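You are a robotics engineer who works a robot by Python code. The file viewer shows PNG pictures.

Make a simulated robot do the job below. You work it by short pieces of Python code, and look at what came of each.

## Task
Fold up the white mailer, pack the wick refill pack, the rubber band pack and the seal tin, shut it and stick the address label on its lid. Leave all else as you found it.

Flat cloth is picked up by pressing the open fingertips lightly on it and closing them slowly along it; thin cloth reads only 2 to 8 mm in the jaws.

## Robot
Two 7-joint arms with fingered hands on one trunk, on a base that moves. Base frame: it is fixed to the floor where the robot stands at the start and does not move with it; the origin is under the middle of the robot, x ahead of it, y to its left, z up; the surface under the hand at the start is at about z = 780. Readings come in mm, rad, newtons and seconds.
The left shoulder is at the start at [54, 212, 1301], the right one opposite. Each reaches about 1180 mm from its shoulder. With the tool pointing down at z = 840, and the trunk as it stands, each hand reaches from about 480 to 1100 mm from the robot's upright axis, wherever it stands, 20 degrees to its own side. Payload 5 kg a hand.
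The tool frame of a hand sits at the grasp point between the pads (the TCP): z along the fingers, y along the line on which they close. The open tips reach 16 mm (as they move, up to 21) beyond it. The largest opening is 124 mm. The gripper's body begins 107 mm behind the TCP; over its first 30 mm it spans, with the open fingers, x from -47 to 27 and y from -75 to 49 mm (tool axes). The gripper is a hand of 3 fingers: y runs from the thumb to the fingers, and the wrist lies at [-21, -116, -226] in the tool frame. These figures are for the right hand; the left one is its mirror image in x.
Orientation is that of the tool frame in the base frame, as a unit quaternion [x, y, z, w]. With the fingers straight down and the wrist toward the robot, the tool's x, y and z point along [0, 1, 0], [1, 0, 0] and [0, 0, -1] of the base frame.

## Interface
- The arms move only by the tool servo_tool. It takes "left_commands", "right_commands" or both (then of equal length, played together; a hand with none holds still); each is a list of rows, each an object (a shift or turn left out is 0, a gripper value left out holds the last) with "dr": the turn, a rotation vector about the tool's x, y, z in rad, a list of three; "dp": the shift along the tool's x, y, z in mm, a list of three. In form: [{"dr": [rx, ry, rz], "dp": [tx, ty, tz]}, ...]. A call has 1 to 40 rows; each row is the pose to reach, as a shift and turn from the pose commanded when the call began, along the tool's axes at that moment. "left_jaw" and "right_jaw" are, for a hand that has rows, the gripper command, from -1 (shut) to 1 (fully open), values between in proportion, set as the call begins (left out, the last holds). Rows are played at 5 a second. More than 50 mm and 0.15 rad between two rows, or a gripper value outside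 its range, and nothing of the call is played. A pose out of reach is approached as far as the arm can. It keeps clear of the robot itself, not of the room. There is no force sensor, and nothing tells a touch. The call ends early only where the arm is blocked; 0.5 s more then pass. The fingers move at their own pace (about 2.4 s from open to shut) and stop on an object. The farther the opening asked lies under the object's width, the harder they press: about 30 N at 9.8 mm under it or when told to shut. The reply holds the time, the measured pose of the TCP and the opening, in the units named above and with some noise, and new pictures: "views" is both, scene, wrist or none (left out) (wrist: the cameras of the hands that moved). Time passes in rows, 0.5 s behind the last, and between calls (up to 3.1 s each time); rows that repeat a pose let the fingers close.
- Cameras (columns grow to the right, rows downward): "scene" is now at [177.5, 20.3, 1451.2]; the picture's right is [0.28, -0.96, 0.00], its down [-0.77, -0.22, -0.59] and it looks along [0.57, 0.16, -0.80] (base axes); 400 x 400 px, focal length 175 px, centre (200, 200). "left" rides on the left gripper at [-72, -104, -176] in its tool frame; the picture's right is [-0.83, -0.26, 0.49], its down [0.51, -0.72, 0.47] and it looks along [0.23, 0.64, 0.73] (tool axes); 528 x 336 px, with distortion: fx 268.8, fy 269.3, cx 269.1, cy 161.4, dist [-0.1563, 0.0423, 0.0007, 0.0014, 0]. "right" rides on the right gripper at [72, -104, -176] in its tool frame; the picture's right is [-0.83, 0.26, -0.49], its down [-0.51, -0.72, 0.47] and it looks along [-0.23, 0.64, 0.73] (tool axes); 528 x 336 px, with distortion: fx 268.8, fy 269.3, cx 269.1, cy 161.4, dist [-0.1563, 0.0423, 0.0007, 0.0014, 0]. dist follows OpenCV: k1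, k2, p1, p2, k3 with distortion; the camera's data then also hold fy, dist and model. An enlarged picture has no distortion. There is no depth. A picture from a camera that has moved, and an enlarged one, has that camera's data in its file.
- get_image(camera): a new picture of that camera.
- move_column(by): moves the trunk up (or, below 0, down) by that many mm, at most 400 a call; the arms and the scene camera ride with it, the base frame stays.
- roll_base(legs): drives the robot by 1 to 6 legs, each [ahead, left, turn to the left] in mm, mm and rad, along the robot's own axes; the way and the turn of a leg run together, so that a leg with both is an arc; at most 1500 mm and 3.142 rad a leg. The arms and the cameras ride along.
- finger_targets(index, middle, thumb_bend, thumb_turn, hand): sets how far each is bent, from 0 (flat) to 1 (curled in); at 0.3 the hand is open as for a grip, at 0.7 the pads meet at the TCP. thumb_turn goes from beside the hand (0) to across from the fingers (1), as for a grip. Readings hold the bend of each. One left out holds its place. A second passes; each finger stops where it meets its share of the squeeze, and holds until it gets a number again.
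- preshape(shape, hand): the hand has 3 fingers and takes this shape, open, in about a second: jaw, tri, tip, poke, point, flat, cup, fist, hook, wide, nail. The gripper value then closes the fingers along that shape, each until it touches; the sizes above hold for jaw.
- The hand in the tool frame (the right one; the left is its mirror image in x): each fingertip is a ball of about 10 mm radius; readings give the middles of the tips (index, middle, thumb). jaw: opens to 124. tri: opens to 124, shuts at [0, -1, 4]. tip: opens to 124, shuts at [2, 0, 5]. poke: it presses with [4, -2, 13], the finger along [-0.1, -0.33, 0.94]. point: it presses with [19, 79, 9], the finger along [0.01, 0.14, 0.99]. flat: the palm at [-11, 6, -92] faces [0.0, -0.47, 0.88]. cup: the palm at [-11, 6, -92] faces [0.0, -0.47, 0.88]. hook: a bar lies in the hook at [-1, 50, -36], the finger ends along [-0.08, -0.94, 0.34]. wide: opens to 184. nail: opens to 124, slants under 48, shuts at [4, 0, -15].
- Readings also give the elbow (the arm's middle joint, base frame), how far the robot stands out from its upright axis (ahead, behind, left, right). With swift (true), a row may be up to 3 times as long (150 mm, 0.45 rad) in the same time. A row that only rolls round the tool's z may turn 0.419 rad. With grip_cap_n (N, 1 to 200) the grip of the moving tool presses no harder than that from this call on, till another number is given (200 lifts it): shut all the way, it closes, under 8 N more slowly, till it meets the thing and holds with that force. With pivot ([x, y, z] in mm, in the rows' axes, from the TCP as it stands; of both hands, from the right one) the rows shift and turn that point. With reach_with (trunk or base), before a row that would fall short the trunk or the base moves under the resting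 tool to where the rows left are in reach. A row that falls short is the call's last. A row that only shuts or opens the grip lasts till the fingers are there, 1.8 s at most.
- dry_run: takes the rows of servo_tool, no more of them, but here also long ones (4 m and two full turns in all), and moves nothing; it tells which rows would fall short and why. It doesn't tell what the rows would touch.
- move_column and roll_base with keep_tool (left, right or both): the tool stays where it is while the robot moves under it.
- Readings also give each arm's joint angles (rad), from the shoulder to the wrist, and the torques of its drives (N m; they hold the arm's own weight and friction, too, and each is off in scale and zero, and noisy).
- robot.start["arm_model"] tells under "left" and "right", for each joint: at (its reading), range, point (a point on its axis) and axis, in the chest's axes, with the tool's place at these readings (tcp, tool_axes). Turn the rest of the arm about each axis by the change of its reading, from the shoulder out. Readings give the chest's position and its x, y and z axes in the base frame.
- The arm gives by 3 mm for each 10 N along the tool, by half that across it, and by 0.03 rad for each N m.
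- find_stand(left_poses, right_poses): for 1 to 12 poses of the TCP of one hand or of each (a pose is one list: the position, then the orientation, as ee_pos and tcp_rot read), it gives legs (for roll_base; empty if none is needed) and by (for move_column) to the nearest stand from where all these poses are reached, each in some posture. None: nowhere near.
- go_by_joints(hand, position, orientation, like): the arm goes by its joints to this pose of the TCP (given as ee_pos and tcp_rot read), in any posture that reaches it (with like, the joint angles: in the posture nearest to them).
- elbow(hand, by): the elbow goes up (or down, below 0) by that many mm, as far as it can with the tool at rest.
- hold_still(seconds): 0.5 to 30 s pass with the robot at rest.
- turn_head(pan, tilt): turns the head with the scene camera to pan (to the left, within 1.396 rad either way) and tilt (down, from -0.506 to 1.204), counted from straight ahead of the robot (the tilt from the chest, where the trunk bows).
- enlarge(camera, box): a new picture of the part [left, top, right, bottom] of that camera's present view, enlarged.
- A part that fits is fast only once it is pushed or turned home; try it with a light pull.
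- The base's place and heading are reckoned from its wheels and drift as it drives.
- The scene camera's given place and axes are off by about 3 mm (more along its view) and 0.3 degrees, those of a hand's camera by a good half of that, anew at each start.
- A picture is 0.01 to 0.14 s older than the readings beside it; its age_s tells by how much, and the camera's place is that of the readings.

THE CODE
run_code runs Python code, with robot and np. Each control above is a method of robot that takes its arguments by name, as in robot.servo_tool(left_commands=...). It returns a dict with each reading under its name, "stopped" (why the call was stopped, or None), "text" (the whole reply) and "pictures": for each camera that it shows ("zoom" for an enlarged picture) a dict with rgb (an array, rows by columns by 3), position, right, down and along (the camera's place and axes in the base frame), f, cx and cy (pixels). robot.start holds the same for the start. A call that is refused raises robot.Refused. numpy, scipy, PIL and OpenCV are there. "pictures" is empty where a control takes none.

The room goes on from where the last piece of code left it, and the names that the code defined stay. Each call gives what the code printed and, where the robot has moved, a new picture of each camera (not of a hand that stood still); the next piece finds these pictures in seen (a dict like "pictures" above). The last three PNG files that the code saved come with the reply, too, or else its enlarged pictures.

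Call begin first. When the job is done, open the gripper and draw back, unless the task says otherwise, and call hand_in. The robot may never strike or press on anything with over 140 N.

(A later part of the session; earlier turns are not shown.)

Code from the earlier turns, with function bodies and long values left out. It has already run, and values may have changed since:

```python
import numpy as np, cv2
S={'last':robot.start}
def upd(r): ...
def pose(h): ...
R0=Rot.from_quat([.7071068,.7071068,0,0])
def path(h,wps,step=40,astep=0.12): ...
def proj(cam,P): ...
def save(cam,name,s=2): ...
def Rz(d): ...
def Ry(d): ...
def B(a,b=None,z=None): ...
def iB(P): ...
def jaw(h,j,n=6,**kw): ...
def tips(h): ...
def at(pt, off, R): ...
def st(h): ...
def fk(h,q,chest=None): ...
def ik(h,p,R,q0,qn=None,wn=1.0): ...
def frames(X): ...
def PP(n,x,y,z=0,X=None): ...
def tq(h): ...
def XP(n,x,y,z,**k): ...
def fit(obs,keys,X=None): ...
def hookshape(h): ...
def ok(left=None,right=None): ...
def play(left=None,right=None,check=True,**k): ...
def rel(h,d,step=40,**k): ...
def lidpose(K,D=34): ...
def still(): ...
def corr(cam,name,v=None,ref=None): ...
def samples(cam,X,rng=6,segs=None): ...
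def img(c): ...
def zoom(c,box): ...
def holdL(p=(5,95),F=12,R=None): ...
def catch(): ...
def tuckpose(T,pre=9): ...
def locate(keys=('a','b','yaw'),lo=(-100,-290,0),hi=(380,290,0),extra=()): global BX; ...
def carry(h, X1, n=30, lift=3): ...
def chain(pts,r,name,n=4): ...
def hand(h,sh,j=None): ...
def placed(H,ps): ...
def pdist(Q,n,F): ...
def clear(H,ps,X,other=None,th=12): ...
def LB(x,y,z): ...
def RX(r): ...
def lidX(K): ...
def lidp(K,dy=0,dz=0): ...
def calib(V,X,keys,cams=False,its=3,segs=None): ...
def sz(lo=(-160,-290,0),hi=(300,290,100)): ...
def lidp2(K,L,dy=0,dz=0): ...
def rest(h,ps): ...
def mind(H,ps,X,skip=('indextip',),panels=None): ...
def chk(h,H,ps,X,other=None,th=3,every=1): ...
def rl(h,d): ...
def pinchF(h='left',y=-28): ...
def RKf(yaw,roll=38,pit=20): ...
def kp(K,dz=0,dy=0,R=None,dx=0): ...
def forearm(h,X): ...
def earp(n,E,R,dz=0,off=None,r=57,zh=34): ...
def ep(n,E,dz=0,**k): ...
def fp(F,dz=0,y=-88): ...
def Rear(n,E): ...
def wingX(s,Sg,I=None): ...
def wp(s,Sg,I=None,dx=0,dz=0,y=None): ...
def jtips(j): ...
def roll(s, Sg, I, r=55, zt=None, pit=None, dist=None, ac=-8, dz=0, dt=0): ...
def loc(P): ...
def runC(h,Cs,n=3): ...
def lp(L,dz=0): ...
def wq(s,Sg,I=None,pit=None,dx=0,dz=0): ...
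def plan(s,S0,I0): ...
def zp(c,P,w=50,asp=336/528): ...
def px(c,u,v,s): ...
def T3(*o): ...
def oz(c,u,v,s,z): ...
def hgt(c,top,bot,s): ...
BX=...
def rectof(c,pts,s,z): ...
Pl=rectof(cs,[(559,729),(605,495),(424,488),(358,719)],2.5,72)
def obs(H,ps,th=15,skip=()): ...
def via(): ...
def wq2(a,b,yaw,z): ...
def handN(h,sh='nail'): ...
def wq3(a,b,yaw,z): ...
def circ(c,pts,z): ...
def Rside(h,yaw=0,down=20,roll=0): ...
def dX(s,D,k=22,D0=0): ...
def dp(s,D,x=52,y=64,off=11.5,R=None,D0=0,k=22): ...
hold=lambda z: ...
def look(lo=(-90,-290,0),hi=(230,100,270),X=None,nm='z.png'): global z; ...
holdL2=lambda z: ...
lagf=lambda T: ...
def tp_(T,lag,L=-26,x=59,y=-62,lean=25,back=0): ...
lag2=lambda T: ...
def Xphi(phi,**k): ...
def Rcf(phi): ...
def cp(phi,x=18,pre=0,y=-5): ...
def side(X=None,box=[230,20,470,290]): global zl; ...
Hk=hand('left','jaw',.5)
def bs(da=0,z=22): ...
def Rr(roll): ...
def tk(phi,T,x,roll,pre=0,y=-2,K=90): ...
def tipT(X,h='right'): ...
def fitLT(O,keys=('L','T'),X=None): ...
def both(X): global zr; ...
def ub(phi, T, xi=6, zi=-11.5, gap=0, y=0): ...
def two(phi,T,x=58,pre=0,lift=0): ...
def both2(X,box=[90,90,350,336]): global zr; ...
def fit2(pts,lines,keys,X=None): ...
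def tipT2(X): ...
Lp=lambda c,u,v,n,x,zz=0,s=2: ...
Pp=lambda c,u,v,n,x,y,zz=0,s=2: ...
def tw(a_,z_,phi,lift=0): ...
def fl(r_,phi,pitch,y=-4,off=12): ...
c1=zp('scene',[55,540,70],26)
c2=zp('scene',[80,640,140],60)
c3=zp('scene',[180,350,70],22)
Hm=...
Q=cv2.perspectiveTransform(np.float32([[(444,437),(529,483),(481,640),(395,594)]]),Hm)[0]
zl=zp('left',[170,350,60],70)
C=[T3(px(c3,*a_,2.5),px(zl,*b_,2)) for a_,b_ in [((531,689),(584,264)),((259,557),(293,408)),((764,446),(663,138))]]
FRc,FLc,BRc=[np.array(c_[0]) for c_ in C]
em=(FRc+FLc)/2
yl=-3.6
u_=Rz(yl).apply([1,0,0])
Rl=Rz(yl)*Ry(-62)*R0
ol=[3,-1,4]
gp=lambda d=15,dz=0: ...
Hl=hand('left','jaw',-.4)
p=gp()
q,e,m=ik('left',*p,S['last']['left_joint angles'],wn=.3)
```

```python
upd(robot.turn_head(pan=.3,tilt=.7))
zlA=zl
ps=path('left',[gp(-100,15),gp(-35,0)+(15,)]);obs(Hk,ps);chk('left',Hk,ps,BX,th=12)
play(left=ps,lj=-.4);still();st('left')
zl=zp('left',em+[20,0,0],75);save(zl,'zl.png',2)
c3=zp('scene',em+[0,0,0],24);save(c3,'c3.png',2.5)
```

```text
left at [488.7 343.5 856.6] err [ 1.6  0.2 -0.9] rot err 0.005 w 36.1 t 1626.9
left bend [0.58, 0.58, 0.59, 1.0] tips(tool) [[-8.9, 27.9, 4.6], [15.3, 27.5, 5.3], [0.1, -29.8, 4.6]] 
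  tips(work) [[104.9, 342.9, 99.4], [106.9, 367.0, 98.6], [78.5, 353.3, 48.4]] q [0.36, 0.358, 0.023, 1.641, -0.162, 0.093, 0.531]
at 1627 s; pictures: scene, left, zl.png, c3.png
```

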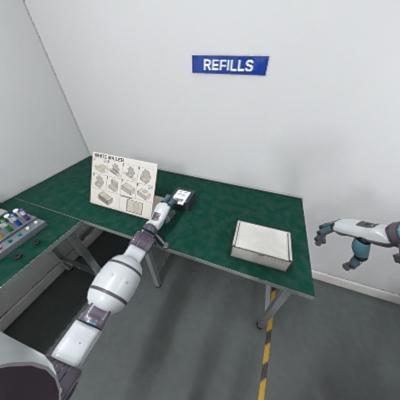

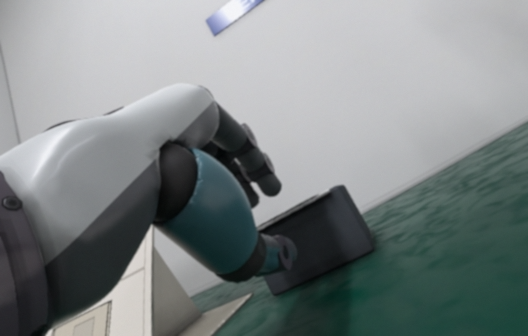

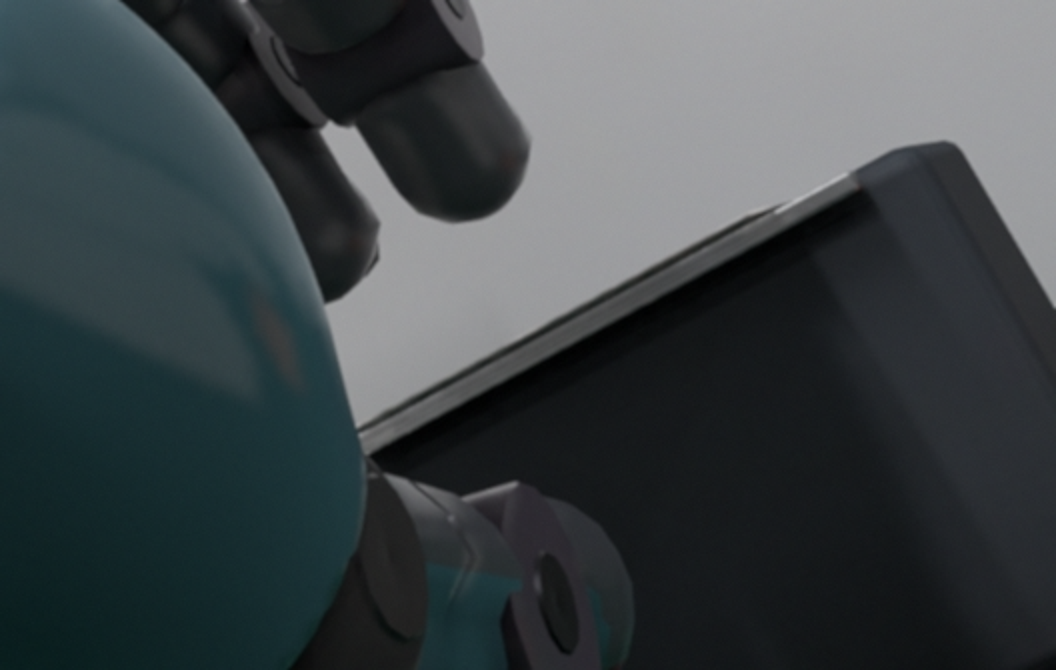

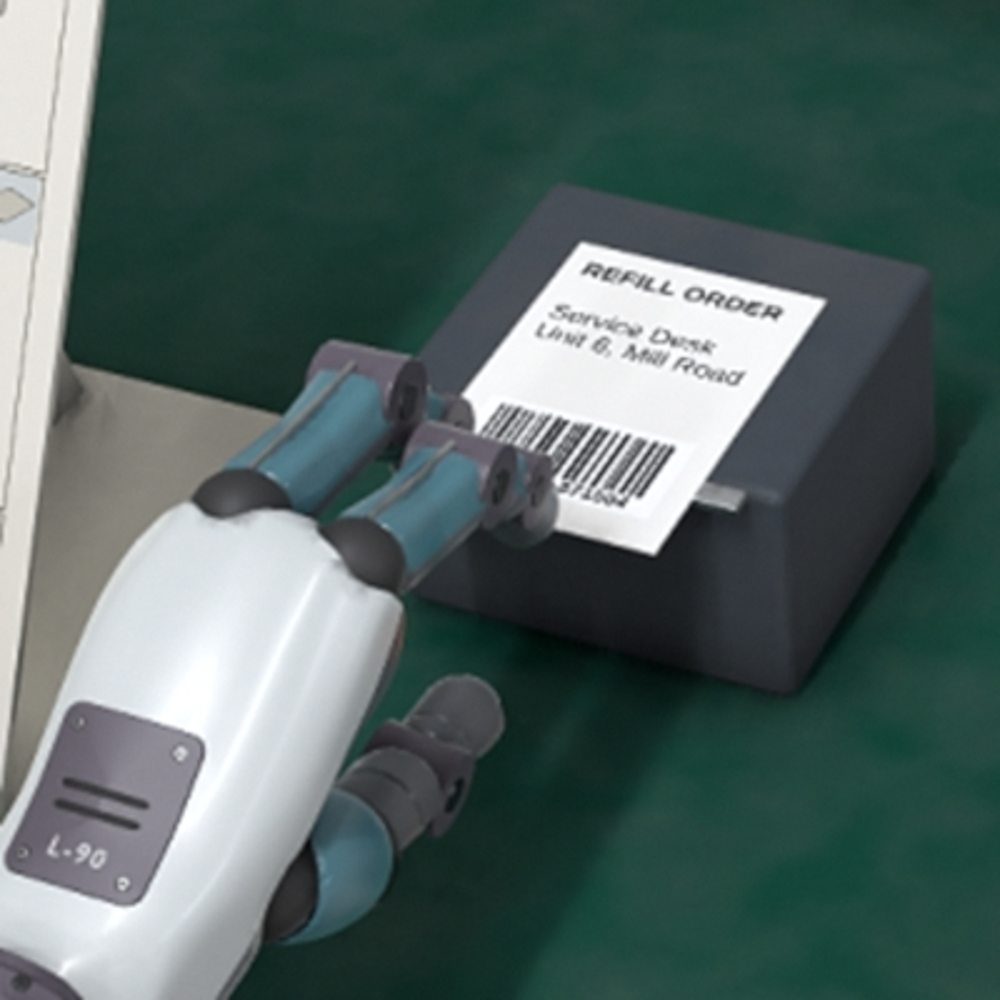

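```python
import inspect
st('left')
print(tips('left'))
```

```text
left bend [0.58, 0.58, 0.59, 1.0] tips(tool) [[-8.9, 27.9, 4.6], [15.3, 27.5, 5.3], [0.1, -29.8, 4.6]] 
  tips(work) [[104.9, 342.9, 99.4], [106.9, 367.0, 98.6], [78.5, 353.3, 48.4]] q [0.36, 0.358, 0.023, 1.641, -0.162, 0.093, 0.531]
[[104.9 342.9  99.4]
 [106.9 367.   98.6]
 [ 78.5 353.3  48.4]]
at 1627 s; pictures: none, as the robot has not moved
```

```python
cl=img('left');save(cl,'l.png',2)
zl2=zp('left',em,60);save(zl2,'l2.png',2)
c4=sz((90,270,40),(280,430,110));save(c4,'c4.png',2.5)
print(zl2['rgb'].shape,c4['rgb'].shape)
print(iB(cl['position']))
print(proj(zl2,B(em))*2, proj(c4,B(em))*2.5)
```

```text
(335, 528, 3) (400, 400, 3)
[-119.3  292.8   66. ]
[[527.5 331.6]] [[432.7 645.7]]
at 1627 s; pictures: l.png, l2.png, c4.png
```

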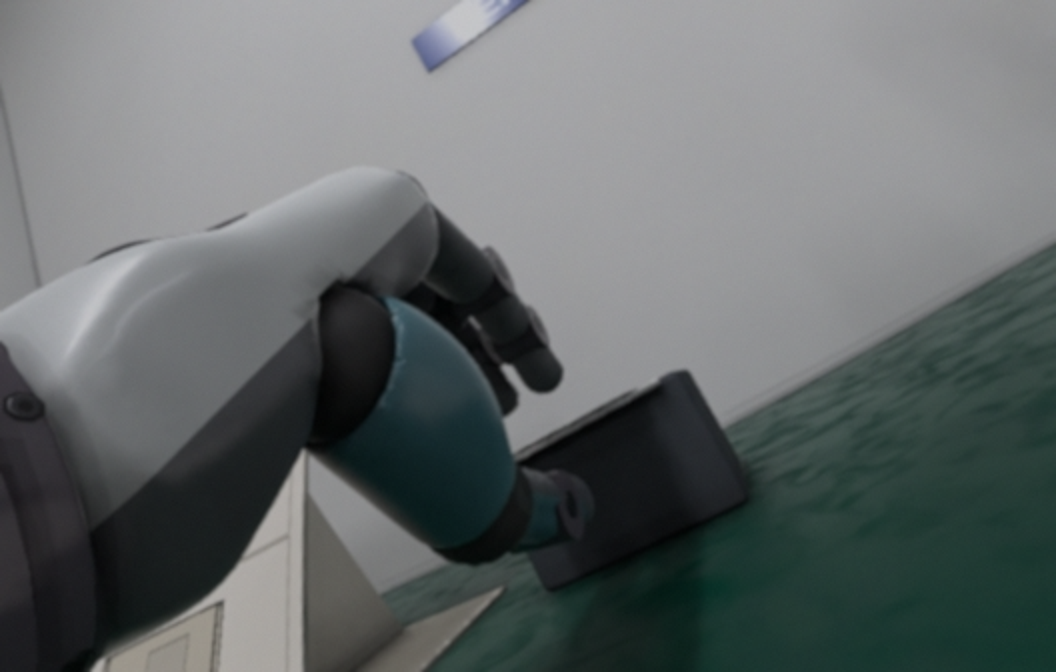

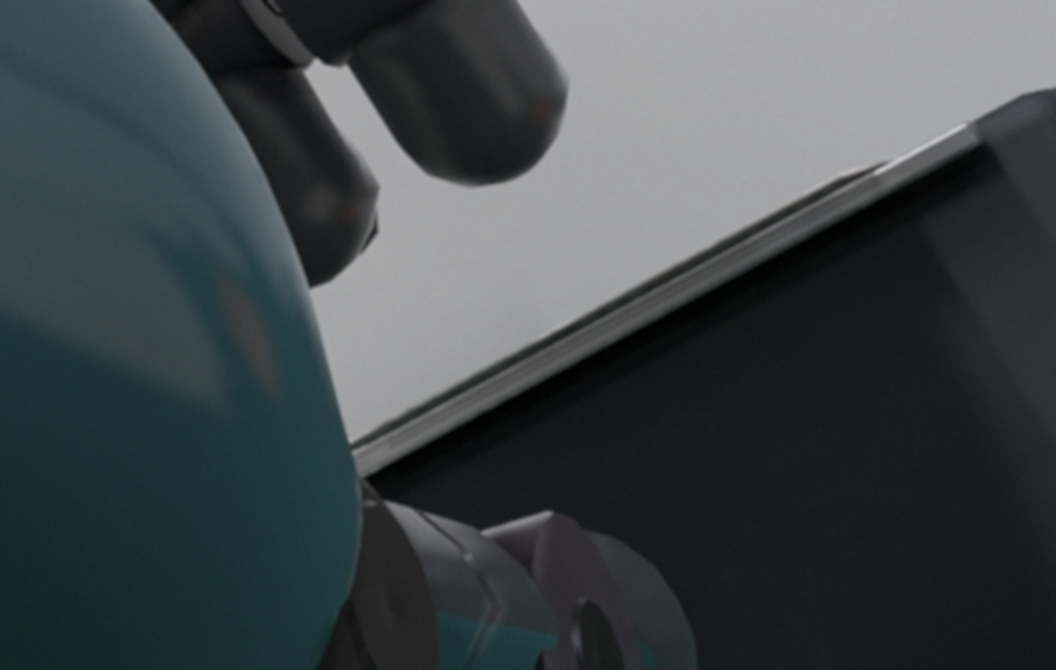

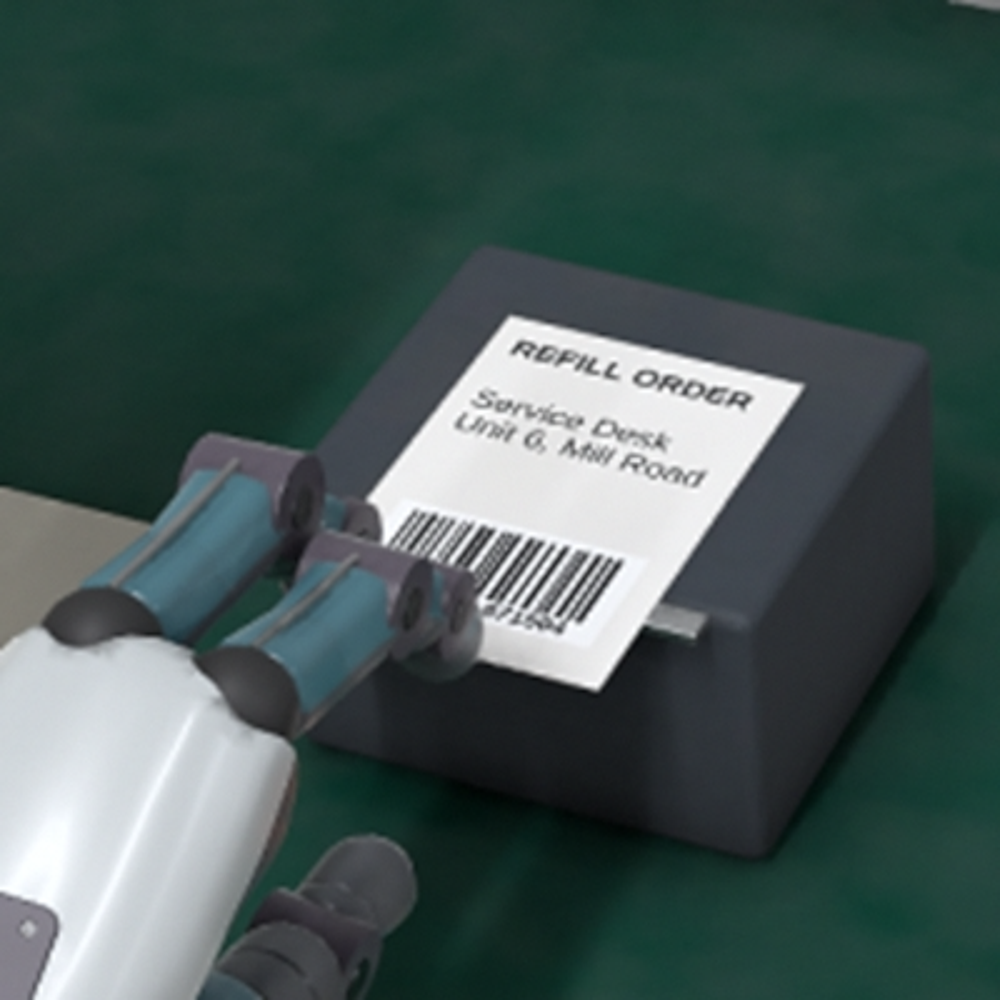

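```python
print(T3(px(c4,599,690,2.5),px(zl2,845,174,2)))
print(T3(px(c4,696,634,2.5),px(zl2,975,128,2)))
print(oz(c4,599,690,2.5,72),oz(c4,510,316,2.5,71),oz(c4,805,385,2.5,71))
print(iB(gp(15)[0]), [iB(gp(15)[0]+gp(15)[1].apply(t)).round(1) for t in ([-8,10,5],[16,10,5],[0,-11,4],[-8.9,27.9,4.6],[15.3,27.5,5.3],[0.1,-29.8,4.6])])
```

```text
([123.7, 314.7, 73.5], [0.0, 0.0])
([148.5, 301.6, 71.9], [0.2, 0.2])
[125.2 315.4  72. ] [245.6 384.4  71. ] [240.7 308.3  71. ]
[136.9 349.7  77.5] [array([145.5, 341.1,  83.9]), array([147. , 365.1,  83.9]), array([135.3, 349.8,  65.9]), array([153.5, 339.7,  99.9]), array([155.4, 363.8,  99.3]), array([127. , 350.4,  49. ])]
at 1627 s; pictures: none, as the robot has not moved
```

```python
r=play(left=path('left',[gp(-10,-1.3),gp(13,-1.3)],step=10)+[gp(13,-1.3)],quiet=True)
st('left')
zl3=zp('left',em+[15,0,0],60);save(zl3,'l2.png',2)
c5=sz((90,270,40),(280,430,110));save(c5,'c4.png',2.5)
```

```text
left bend [0.58, 0.58, 0.59, 1.0] tips(tool) [[-8.9, 27.9, 4.6], [15.3, 27.5, 5.3], [0.1, -29.8, 4.6]] 
  tips(work) [[150.7, 339.5, 97.7], [152.7, 363.6, 96.9], [124.3, 350.0, 46.7]] q [0.466, 0.349, -0.014, 1.525, -0.164, 0.106, 0.524]
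at 1629 s; pictures: scene, left, l2.png, c4.png
```

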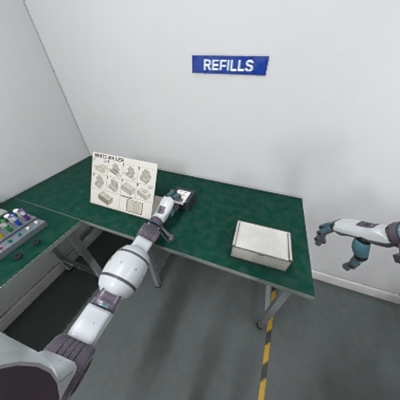

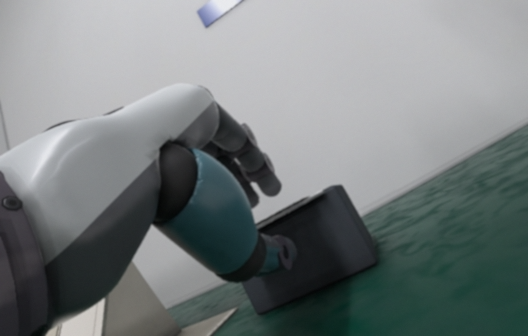

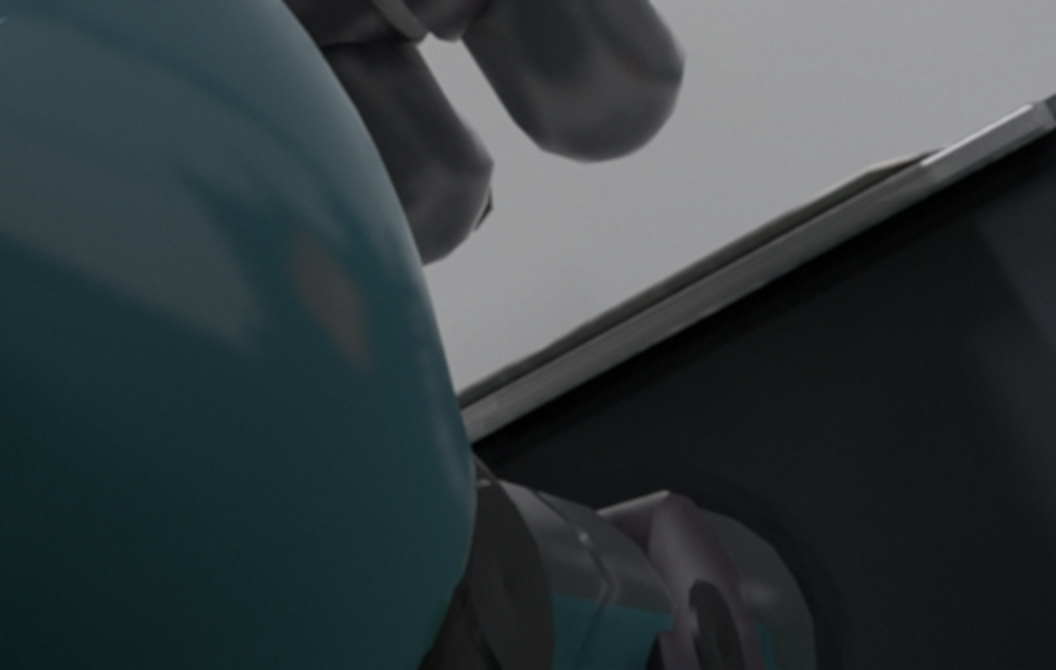

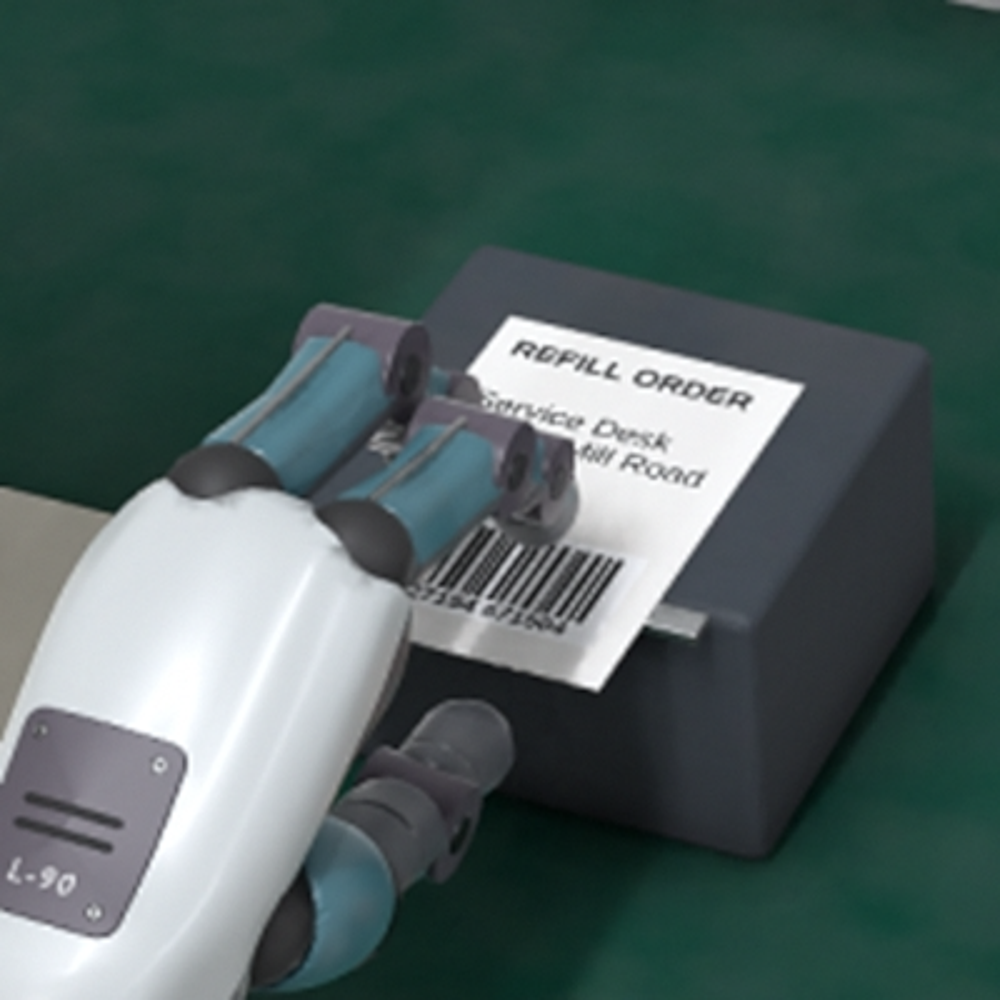

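```python
r=jaw('left',-0.85,5,grip_cap_n=12)
st('left');print(S['last'].get('left_opening'),[k for k in S['last'] if 'left' in k])
zl3=zp('left',em+[15,0,0],60);save(zl3,'l2.png',2)
c5=sz((90,270,40),(280,430,110));save(c5,'c4.png',2.5)
```

```text
left bend [0.67, 0.67, 0.67, 1.0] tips(tool) [[-7.3, 13.5, 4.8], [15.2, 15.1, 5.2], [0.4, -14.4, 4.0]] 
  tips(work) [[144.5, 341.4, 84.6], [147.1, 363.8, 85.7], [131.3, 349.9, 60.3]] q [0.466, 0.349, -0.014, 1.525, -0.164, 0.108, 0.522]
None ['left_ee_pos', 'left_tcp_rot', 'left_gripper_width', 'left_shape', 'left_bend', 'left_fingertips', 'left_joint angles', 'left_joint torques', 'left_elbow', "left joints allow a turn about the tool's z of", 'trunk travel left (down, up)']
at 1631 s; pictures: scene, left, l2.png, c4.png
```

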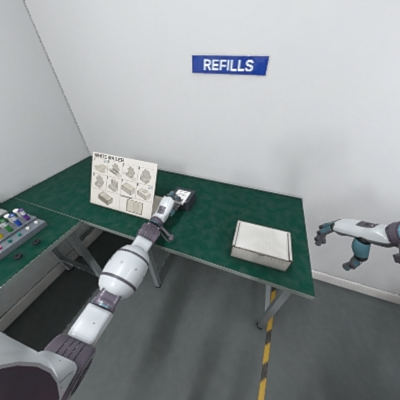

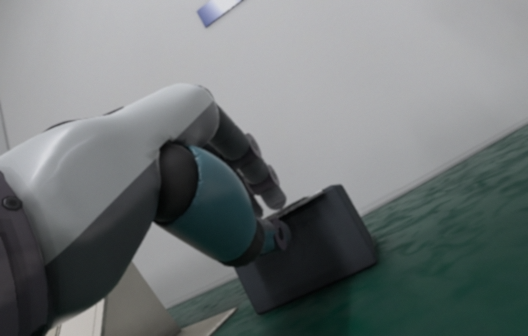

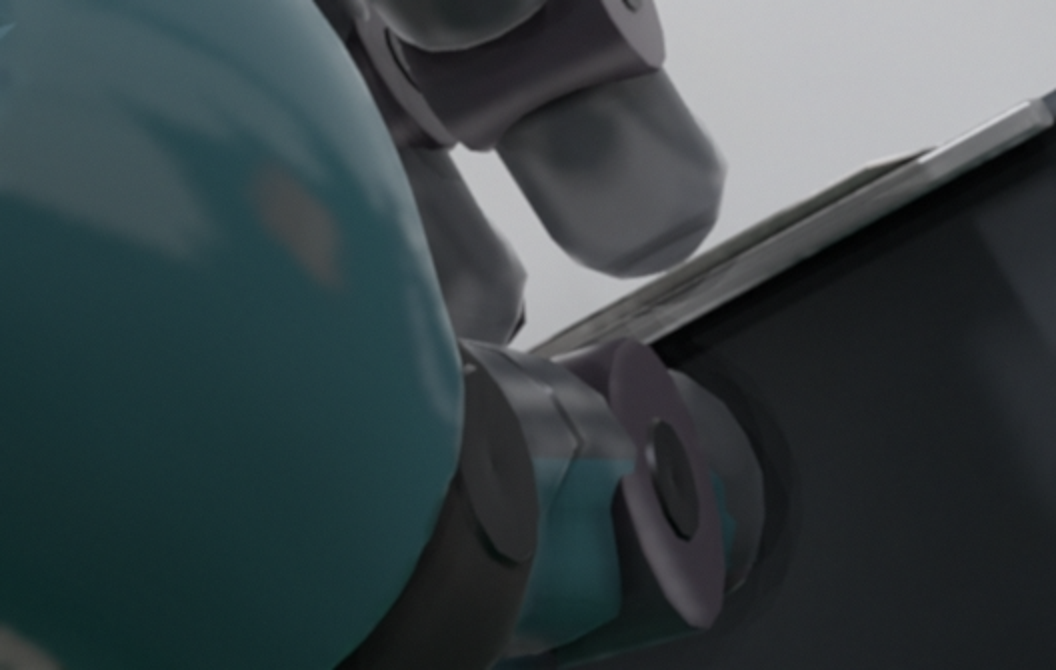

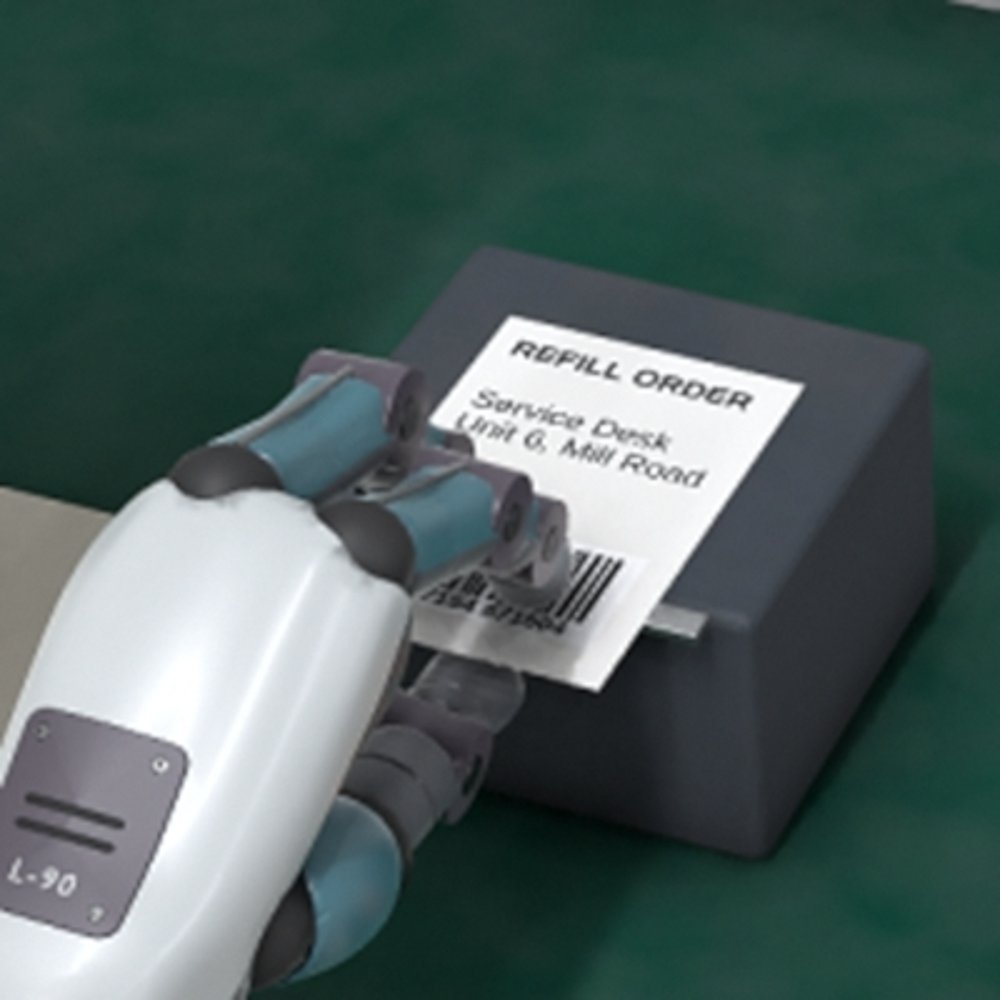

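```python
r=play(left=[gp(13,1)]*2,quiet=True)
r=jaw('left',-1,8,grip_cap_n=12)
st('left');print(S['last'].get('left_gripper_width'))
zl3=zp('left',em+[15,0,0],60);save(zl3,'l2.png',2)
c5=sz((90,270,40),(280,430,110));save(c5,'c4.png',2.5)
```

```text
left bend [0.7, 0.7, 0.7, 1.0] tips(tool) [[-8.3, 8.6, 4.7], [16.4, 10.7, 4.8], [0.2, -10.2, 3.0]] 
  tips(work) [[141.6, 340.9, 84.0], [144.2, 365.5, 85.7], [132.0, 350.0, 68.1]] q [0.466, 0.346, -0.01, 1.525, -0.166, 0.113, 0.52]
0.0
at 1634 s; pictures: scene, left, l2.png, c4.png
```

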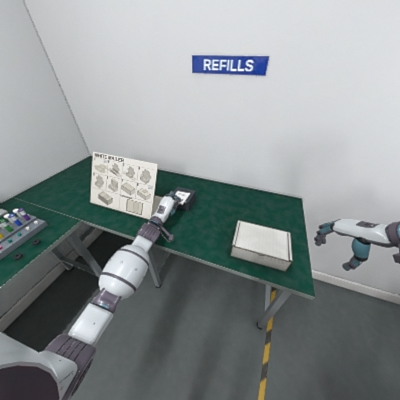

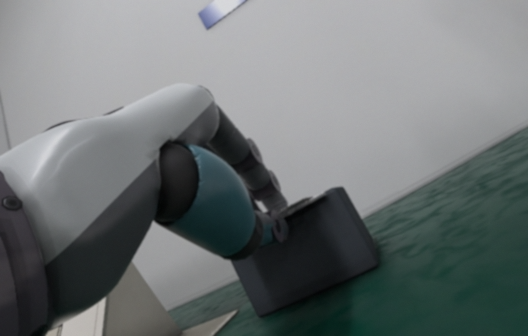

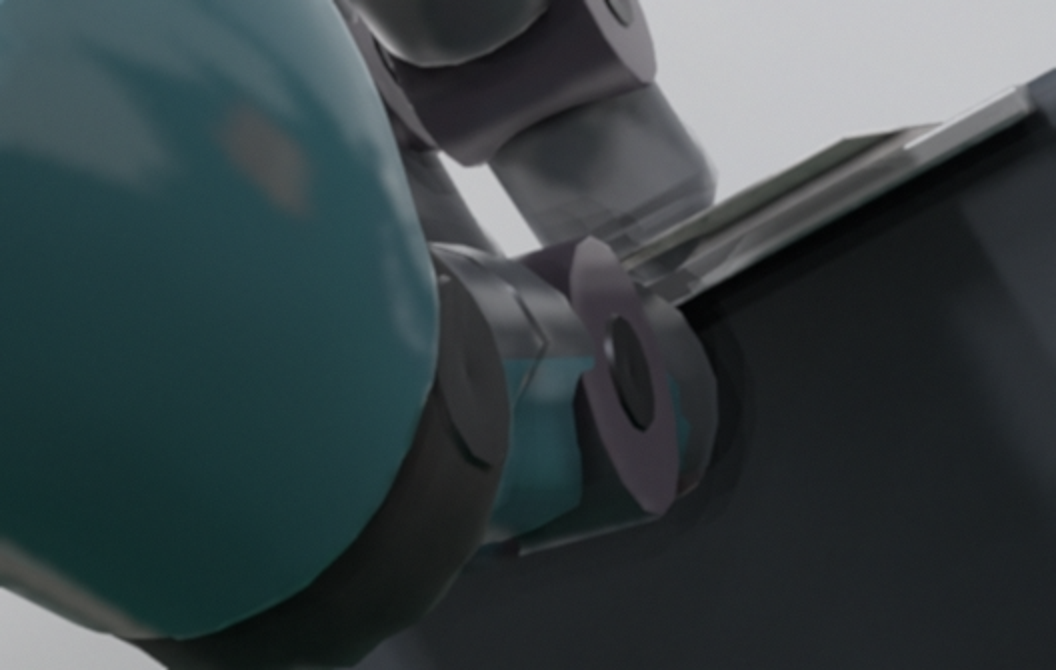

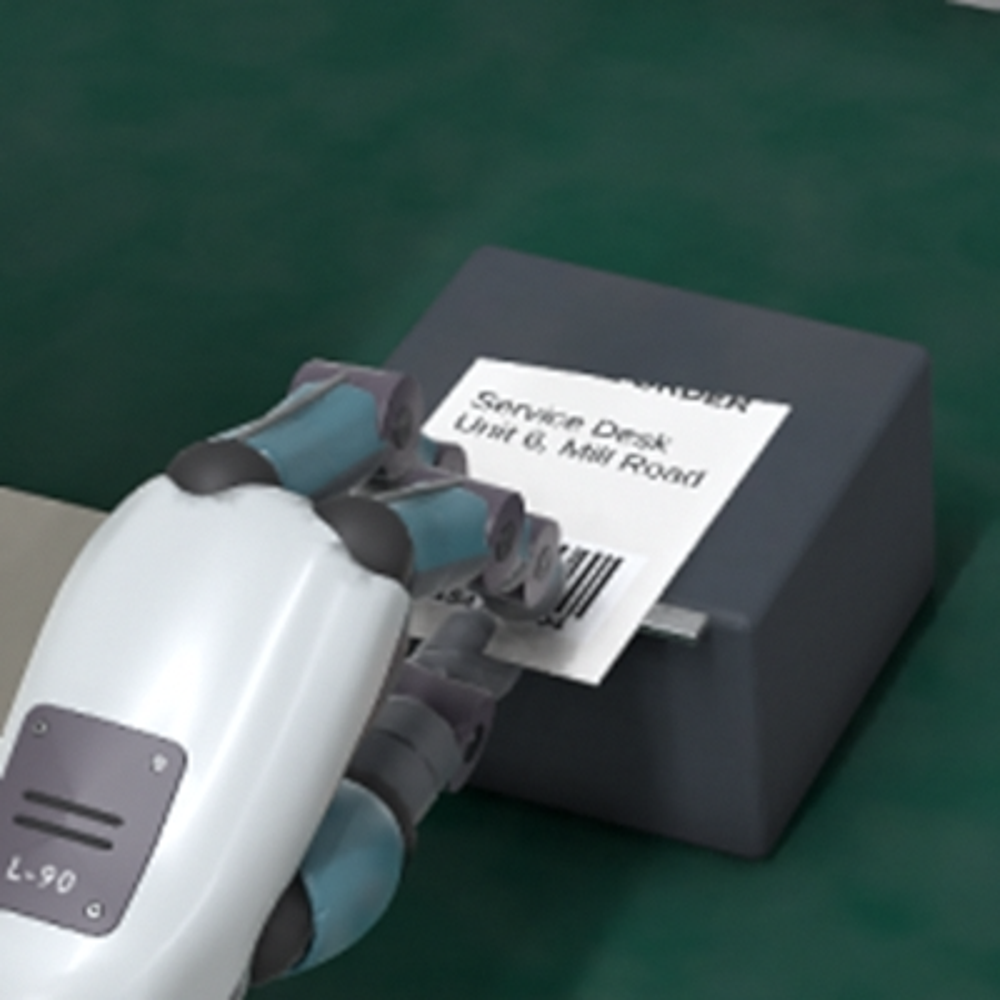

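```python
r=play(left=path('left',[gp(12,13)],step=3)+[gp(12,13)],quiet=True)
st('left');print(S['last'].get('left_gripper_width'))
zl3=zp('left',em+[15,0,10],60);save(zl3,'l2.png',2)
c5=sz((90,270,40),(280,430,110));save(c5,'c4.png',2.5)
```

```text
left bend [0.7, 0.7, 0.7, 1.0] tips(tool) [[-8.3, 8.6, 4.7], [15.7, 8.6, 5.1], [-0.5, -8.6, 3.0]] 
  tips(work) [[142.4, 341.2, 96.2], [144.3, 365.2, 96.0], [133.4, 349.6, 81.8]] q [0.466, 0.361, -0.017, 1.555, -0.157, 0.082, 0.529]
0.0
at 1635 s; pictures: scene, left, l2.png, c4.png
```

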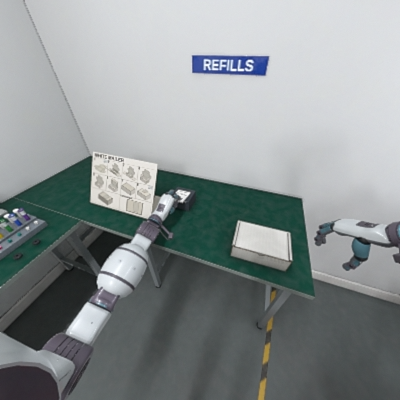

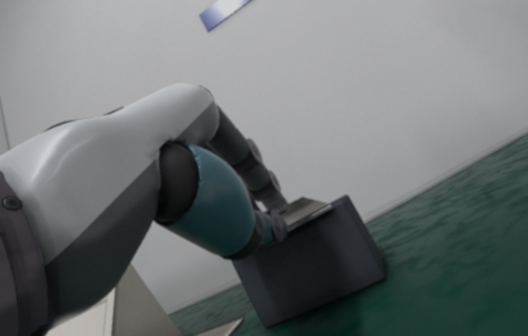

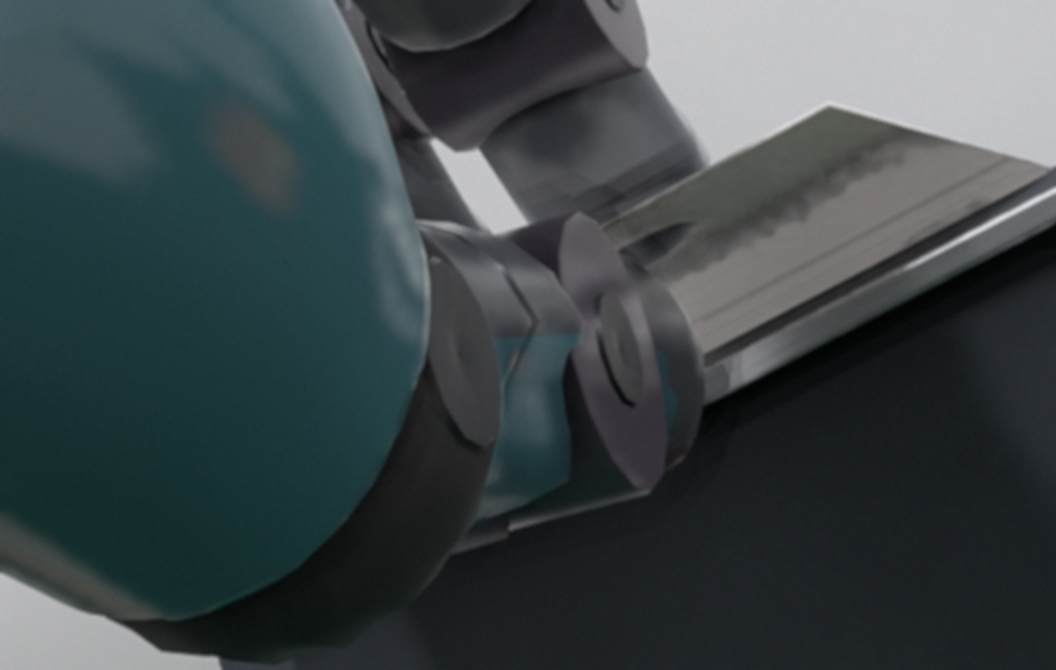

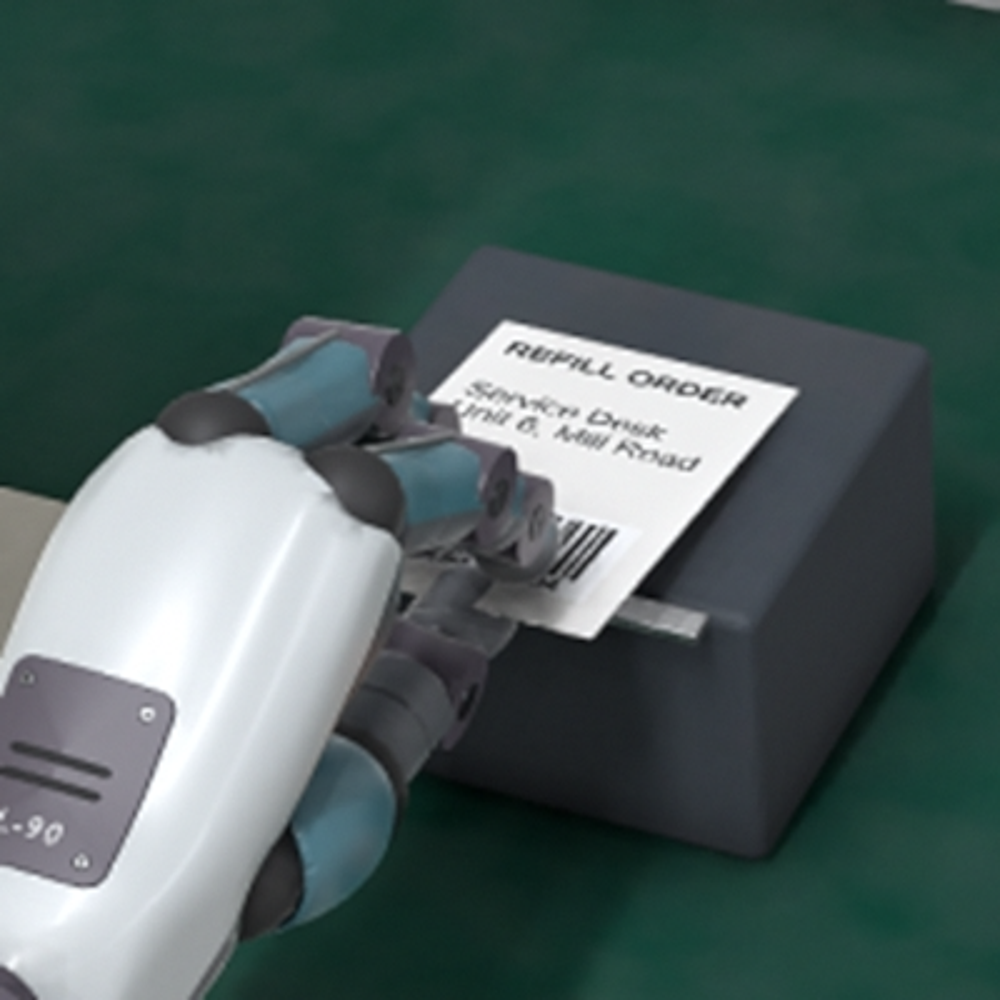

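```python
def gq(d,dz,p): return at(em+u_*d+[0,0,dz],ol,Rz(-3.6)*Ry(-p)*R0)
r=play(left=path('left',[gq(11,30,66),gq(8,60,73)],step=4,astep=0.02)+[gq(8,60,73)],quiet=True)
st('left');print(S['last'].get('left_gripper_width'))
zl3=zp('left',em+[35,0,50],80);save(zl3,'l2.png',2)
c5=sz((90,270,60),(280,430,160));save(c5,'c4.png',2.5)
```

```text
left bend [0.7, 0.7, 0.7, 1.0] tips(tool) [[-8.4, 8.2, 4.8], [15.0, 8.9, 4.6], [0.0, -7.9, 3.6]] 
  tips(work) [[135.5, 340.5, 142.7], [137.1, 363.8, 143.3], [130.2, 349.2, 127.6]] q [0.468, 0.269, 0.084, 1.557, -0.26, 0.265, 0.553]
0.0
at 1638 s; pictures: scene, left, l2.png, c4.png
```

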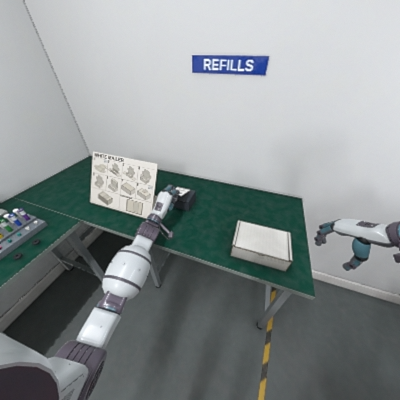

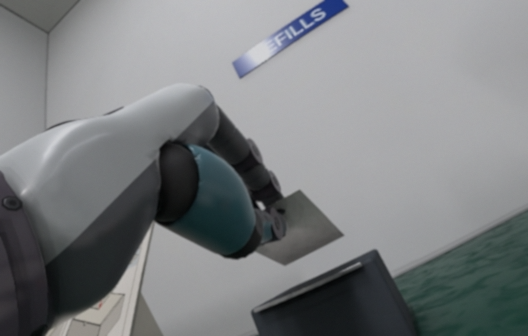

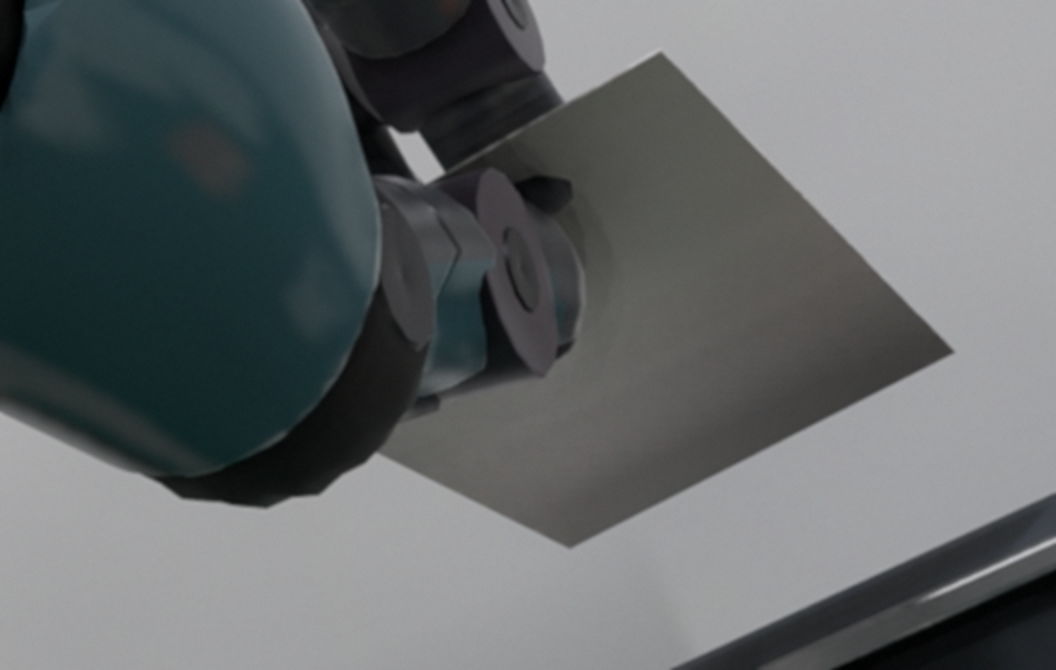

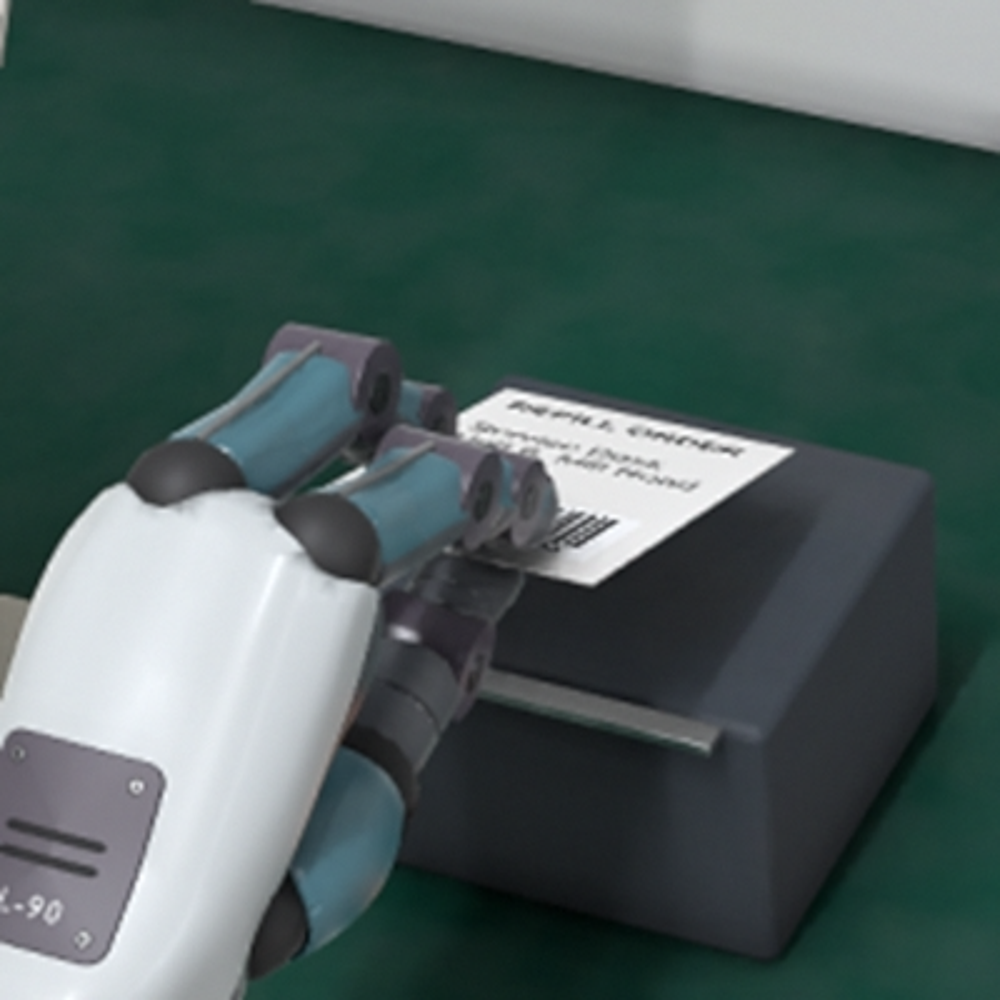

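```python
FR=T3(px(c5,594,586,2.5),px(zl3,661,52,2));BR=T3(px(c5,795,450,2.5),px(zl3,953,352,2));BL=T3(px(c5,505,388,2.5),px(zl3,570,547,2))
print(FR,BR,BL)
FR,BR,BL=[np.array(v[0]) for v in (FR,BR,BL)]
print(np.linalg.norm(BR-FR),np.linalg.norm(BL-BR),np.dot(BR-FR,BL-BR)/115/76)
p,q=pose('left')
Lt=np.array([q.inv().apply(B(v)-p) for v in (FR,BR,BL,FR+BL-BR)]);print(Lt.round(1))
print('tilt',np.degrees(np.arcsin((BR-FR)[2]/115)),'yaw',np.degrees(np.arctan2(*(BR-FR)[[1,0]])),'roll',np.degrees(np.arcsin((BL-BR)[2]/76)))
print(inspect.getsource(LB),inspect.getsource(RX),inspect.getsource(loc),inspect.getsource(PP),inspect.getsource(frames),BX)
```

```text
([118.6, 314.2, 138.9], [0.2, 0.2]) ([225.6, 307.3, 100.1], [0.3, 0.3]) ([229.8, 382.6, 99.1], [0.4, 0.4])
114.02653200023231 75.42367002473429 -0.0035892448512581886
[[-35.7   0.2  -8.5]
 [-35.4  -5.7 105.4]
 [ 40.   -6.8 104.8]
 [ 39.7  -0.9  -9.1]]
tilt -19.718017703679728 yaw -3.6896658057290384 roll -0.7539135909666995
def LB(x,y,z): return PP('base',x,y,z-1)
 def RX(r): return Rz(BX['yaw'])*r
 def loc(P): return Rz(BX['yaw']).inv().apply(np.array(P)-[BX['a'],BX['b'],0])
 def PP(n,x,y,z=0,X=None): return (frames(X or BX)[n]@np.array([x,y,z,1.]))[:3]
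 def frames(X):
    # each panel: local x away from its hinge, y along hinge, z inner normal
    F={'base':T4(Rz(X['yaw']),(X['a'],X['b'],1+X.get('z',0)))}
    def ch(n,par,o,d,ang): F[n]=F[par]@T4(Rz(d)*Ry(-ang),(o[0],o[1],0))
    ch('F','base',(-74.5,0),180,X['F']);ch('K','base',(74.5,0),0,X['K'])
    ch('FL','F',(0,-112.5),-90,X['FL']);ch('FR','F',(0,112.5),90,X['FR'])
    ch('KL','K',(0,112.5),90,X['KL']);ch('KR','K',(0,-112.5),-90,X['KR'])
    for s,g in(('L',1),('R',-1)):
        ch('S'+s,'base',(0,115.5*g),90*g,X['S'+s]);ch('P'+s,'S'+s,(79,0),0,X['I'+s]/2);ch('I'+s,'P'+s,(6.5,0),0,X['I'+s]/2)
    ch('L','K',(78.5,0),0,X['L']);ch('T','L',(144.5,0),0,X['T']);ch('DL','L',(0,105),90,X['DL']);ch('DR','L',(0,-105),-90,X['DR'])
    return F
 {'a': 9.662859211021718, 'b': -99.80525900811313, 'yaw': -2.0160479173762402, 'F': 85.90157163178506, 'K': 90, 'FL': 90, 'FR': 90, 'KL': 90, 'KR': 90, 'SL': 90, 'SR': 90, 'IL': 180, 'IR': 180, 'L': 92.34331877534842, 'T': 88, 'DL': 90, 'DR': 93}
at 1638 s; pictures: none, as the robot has not moved
```

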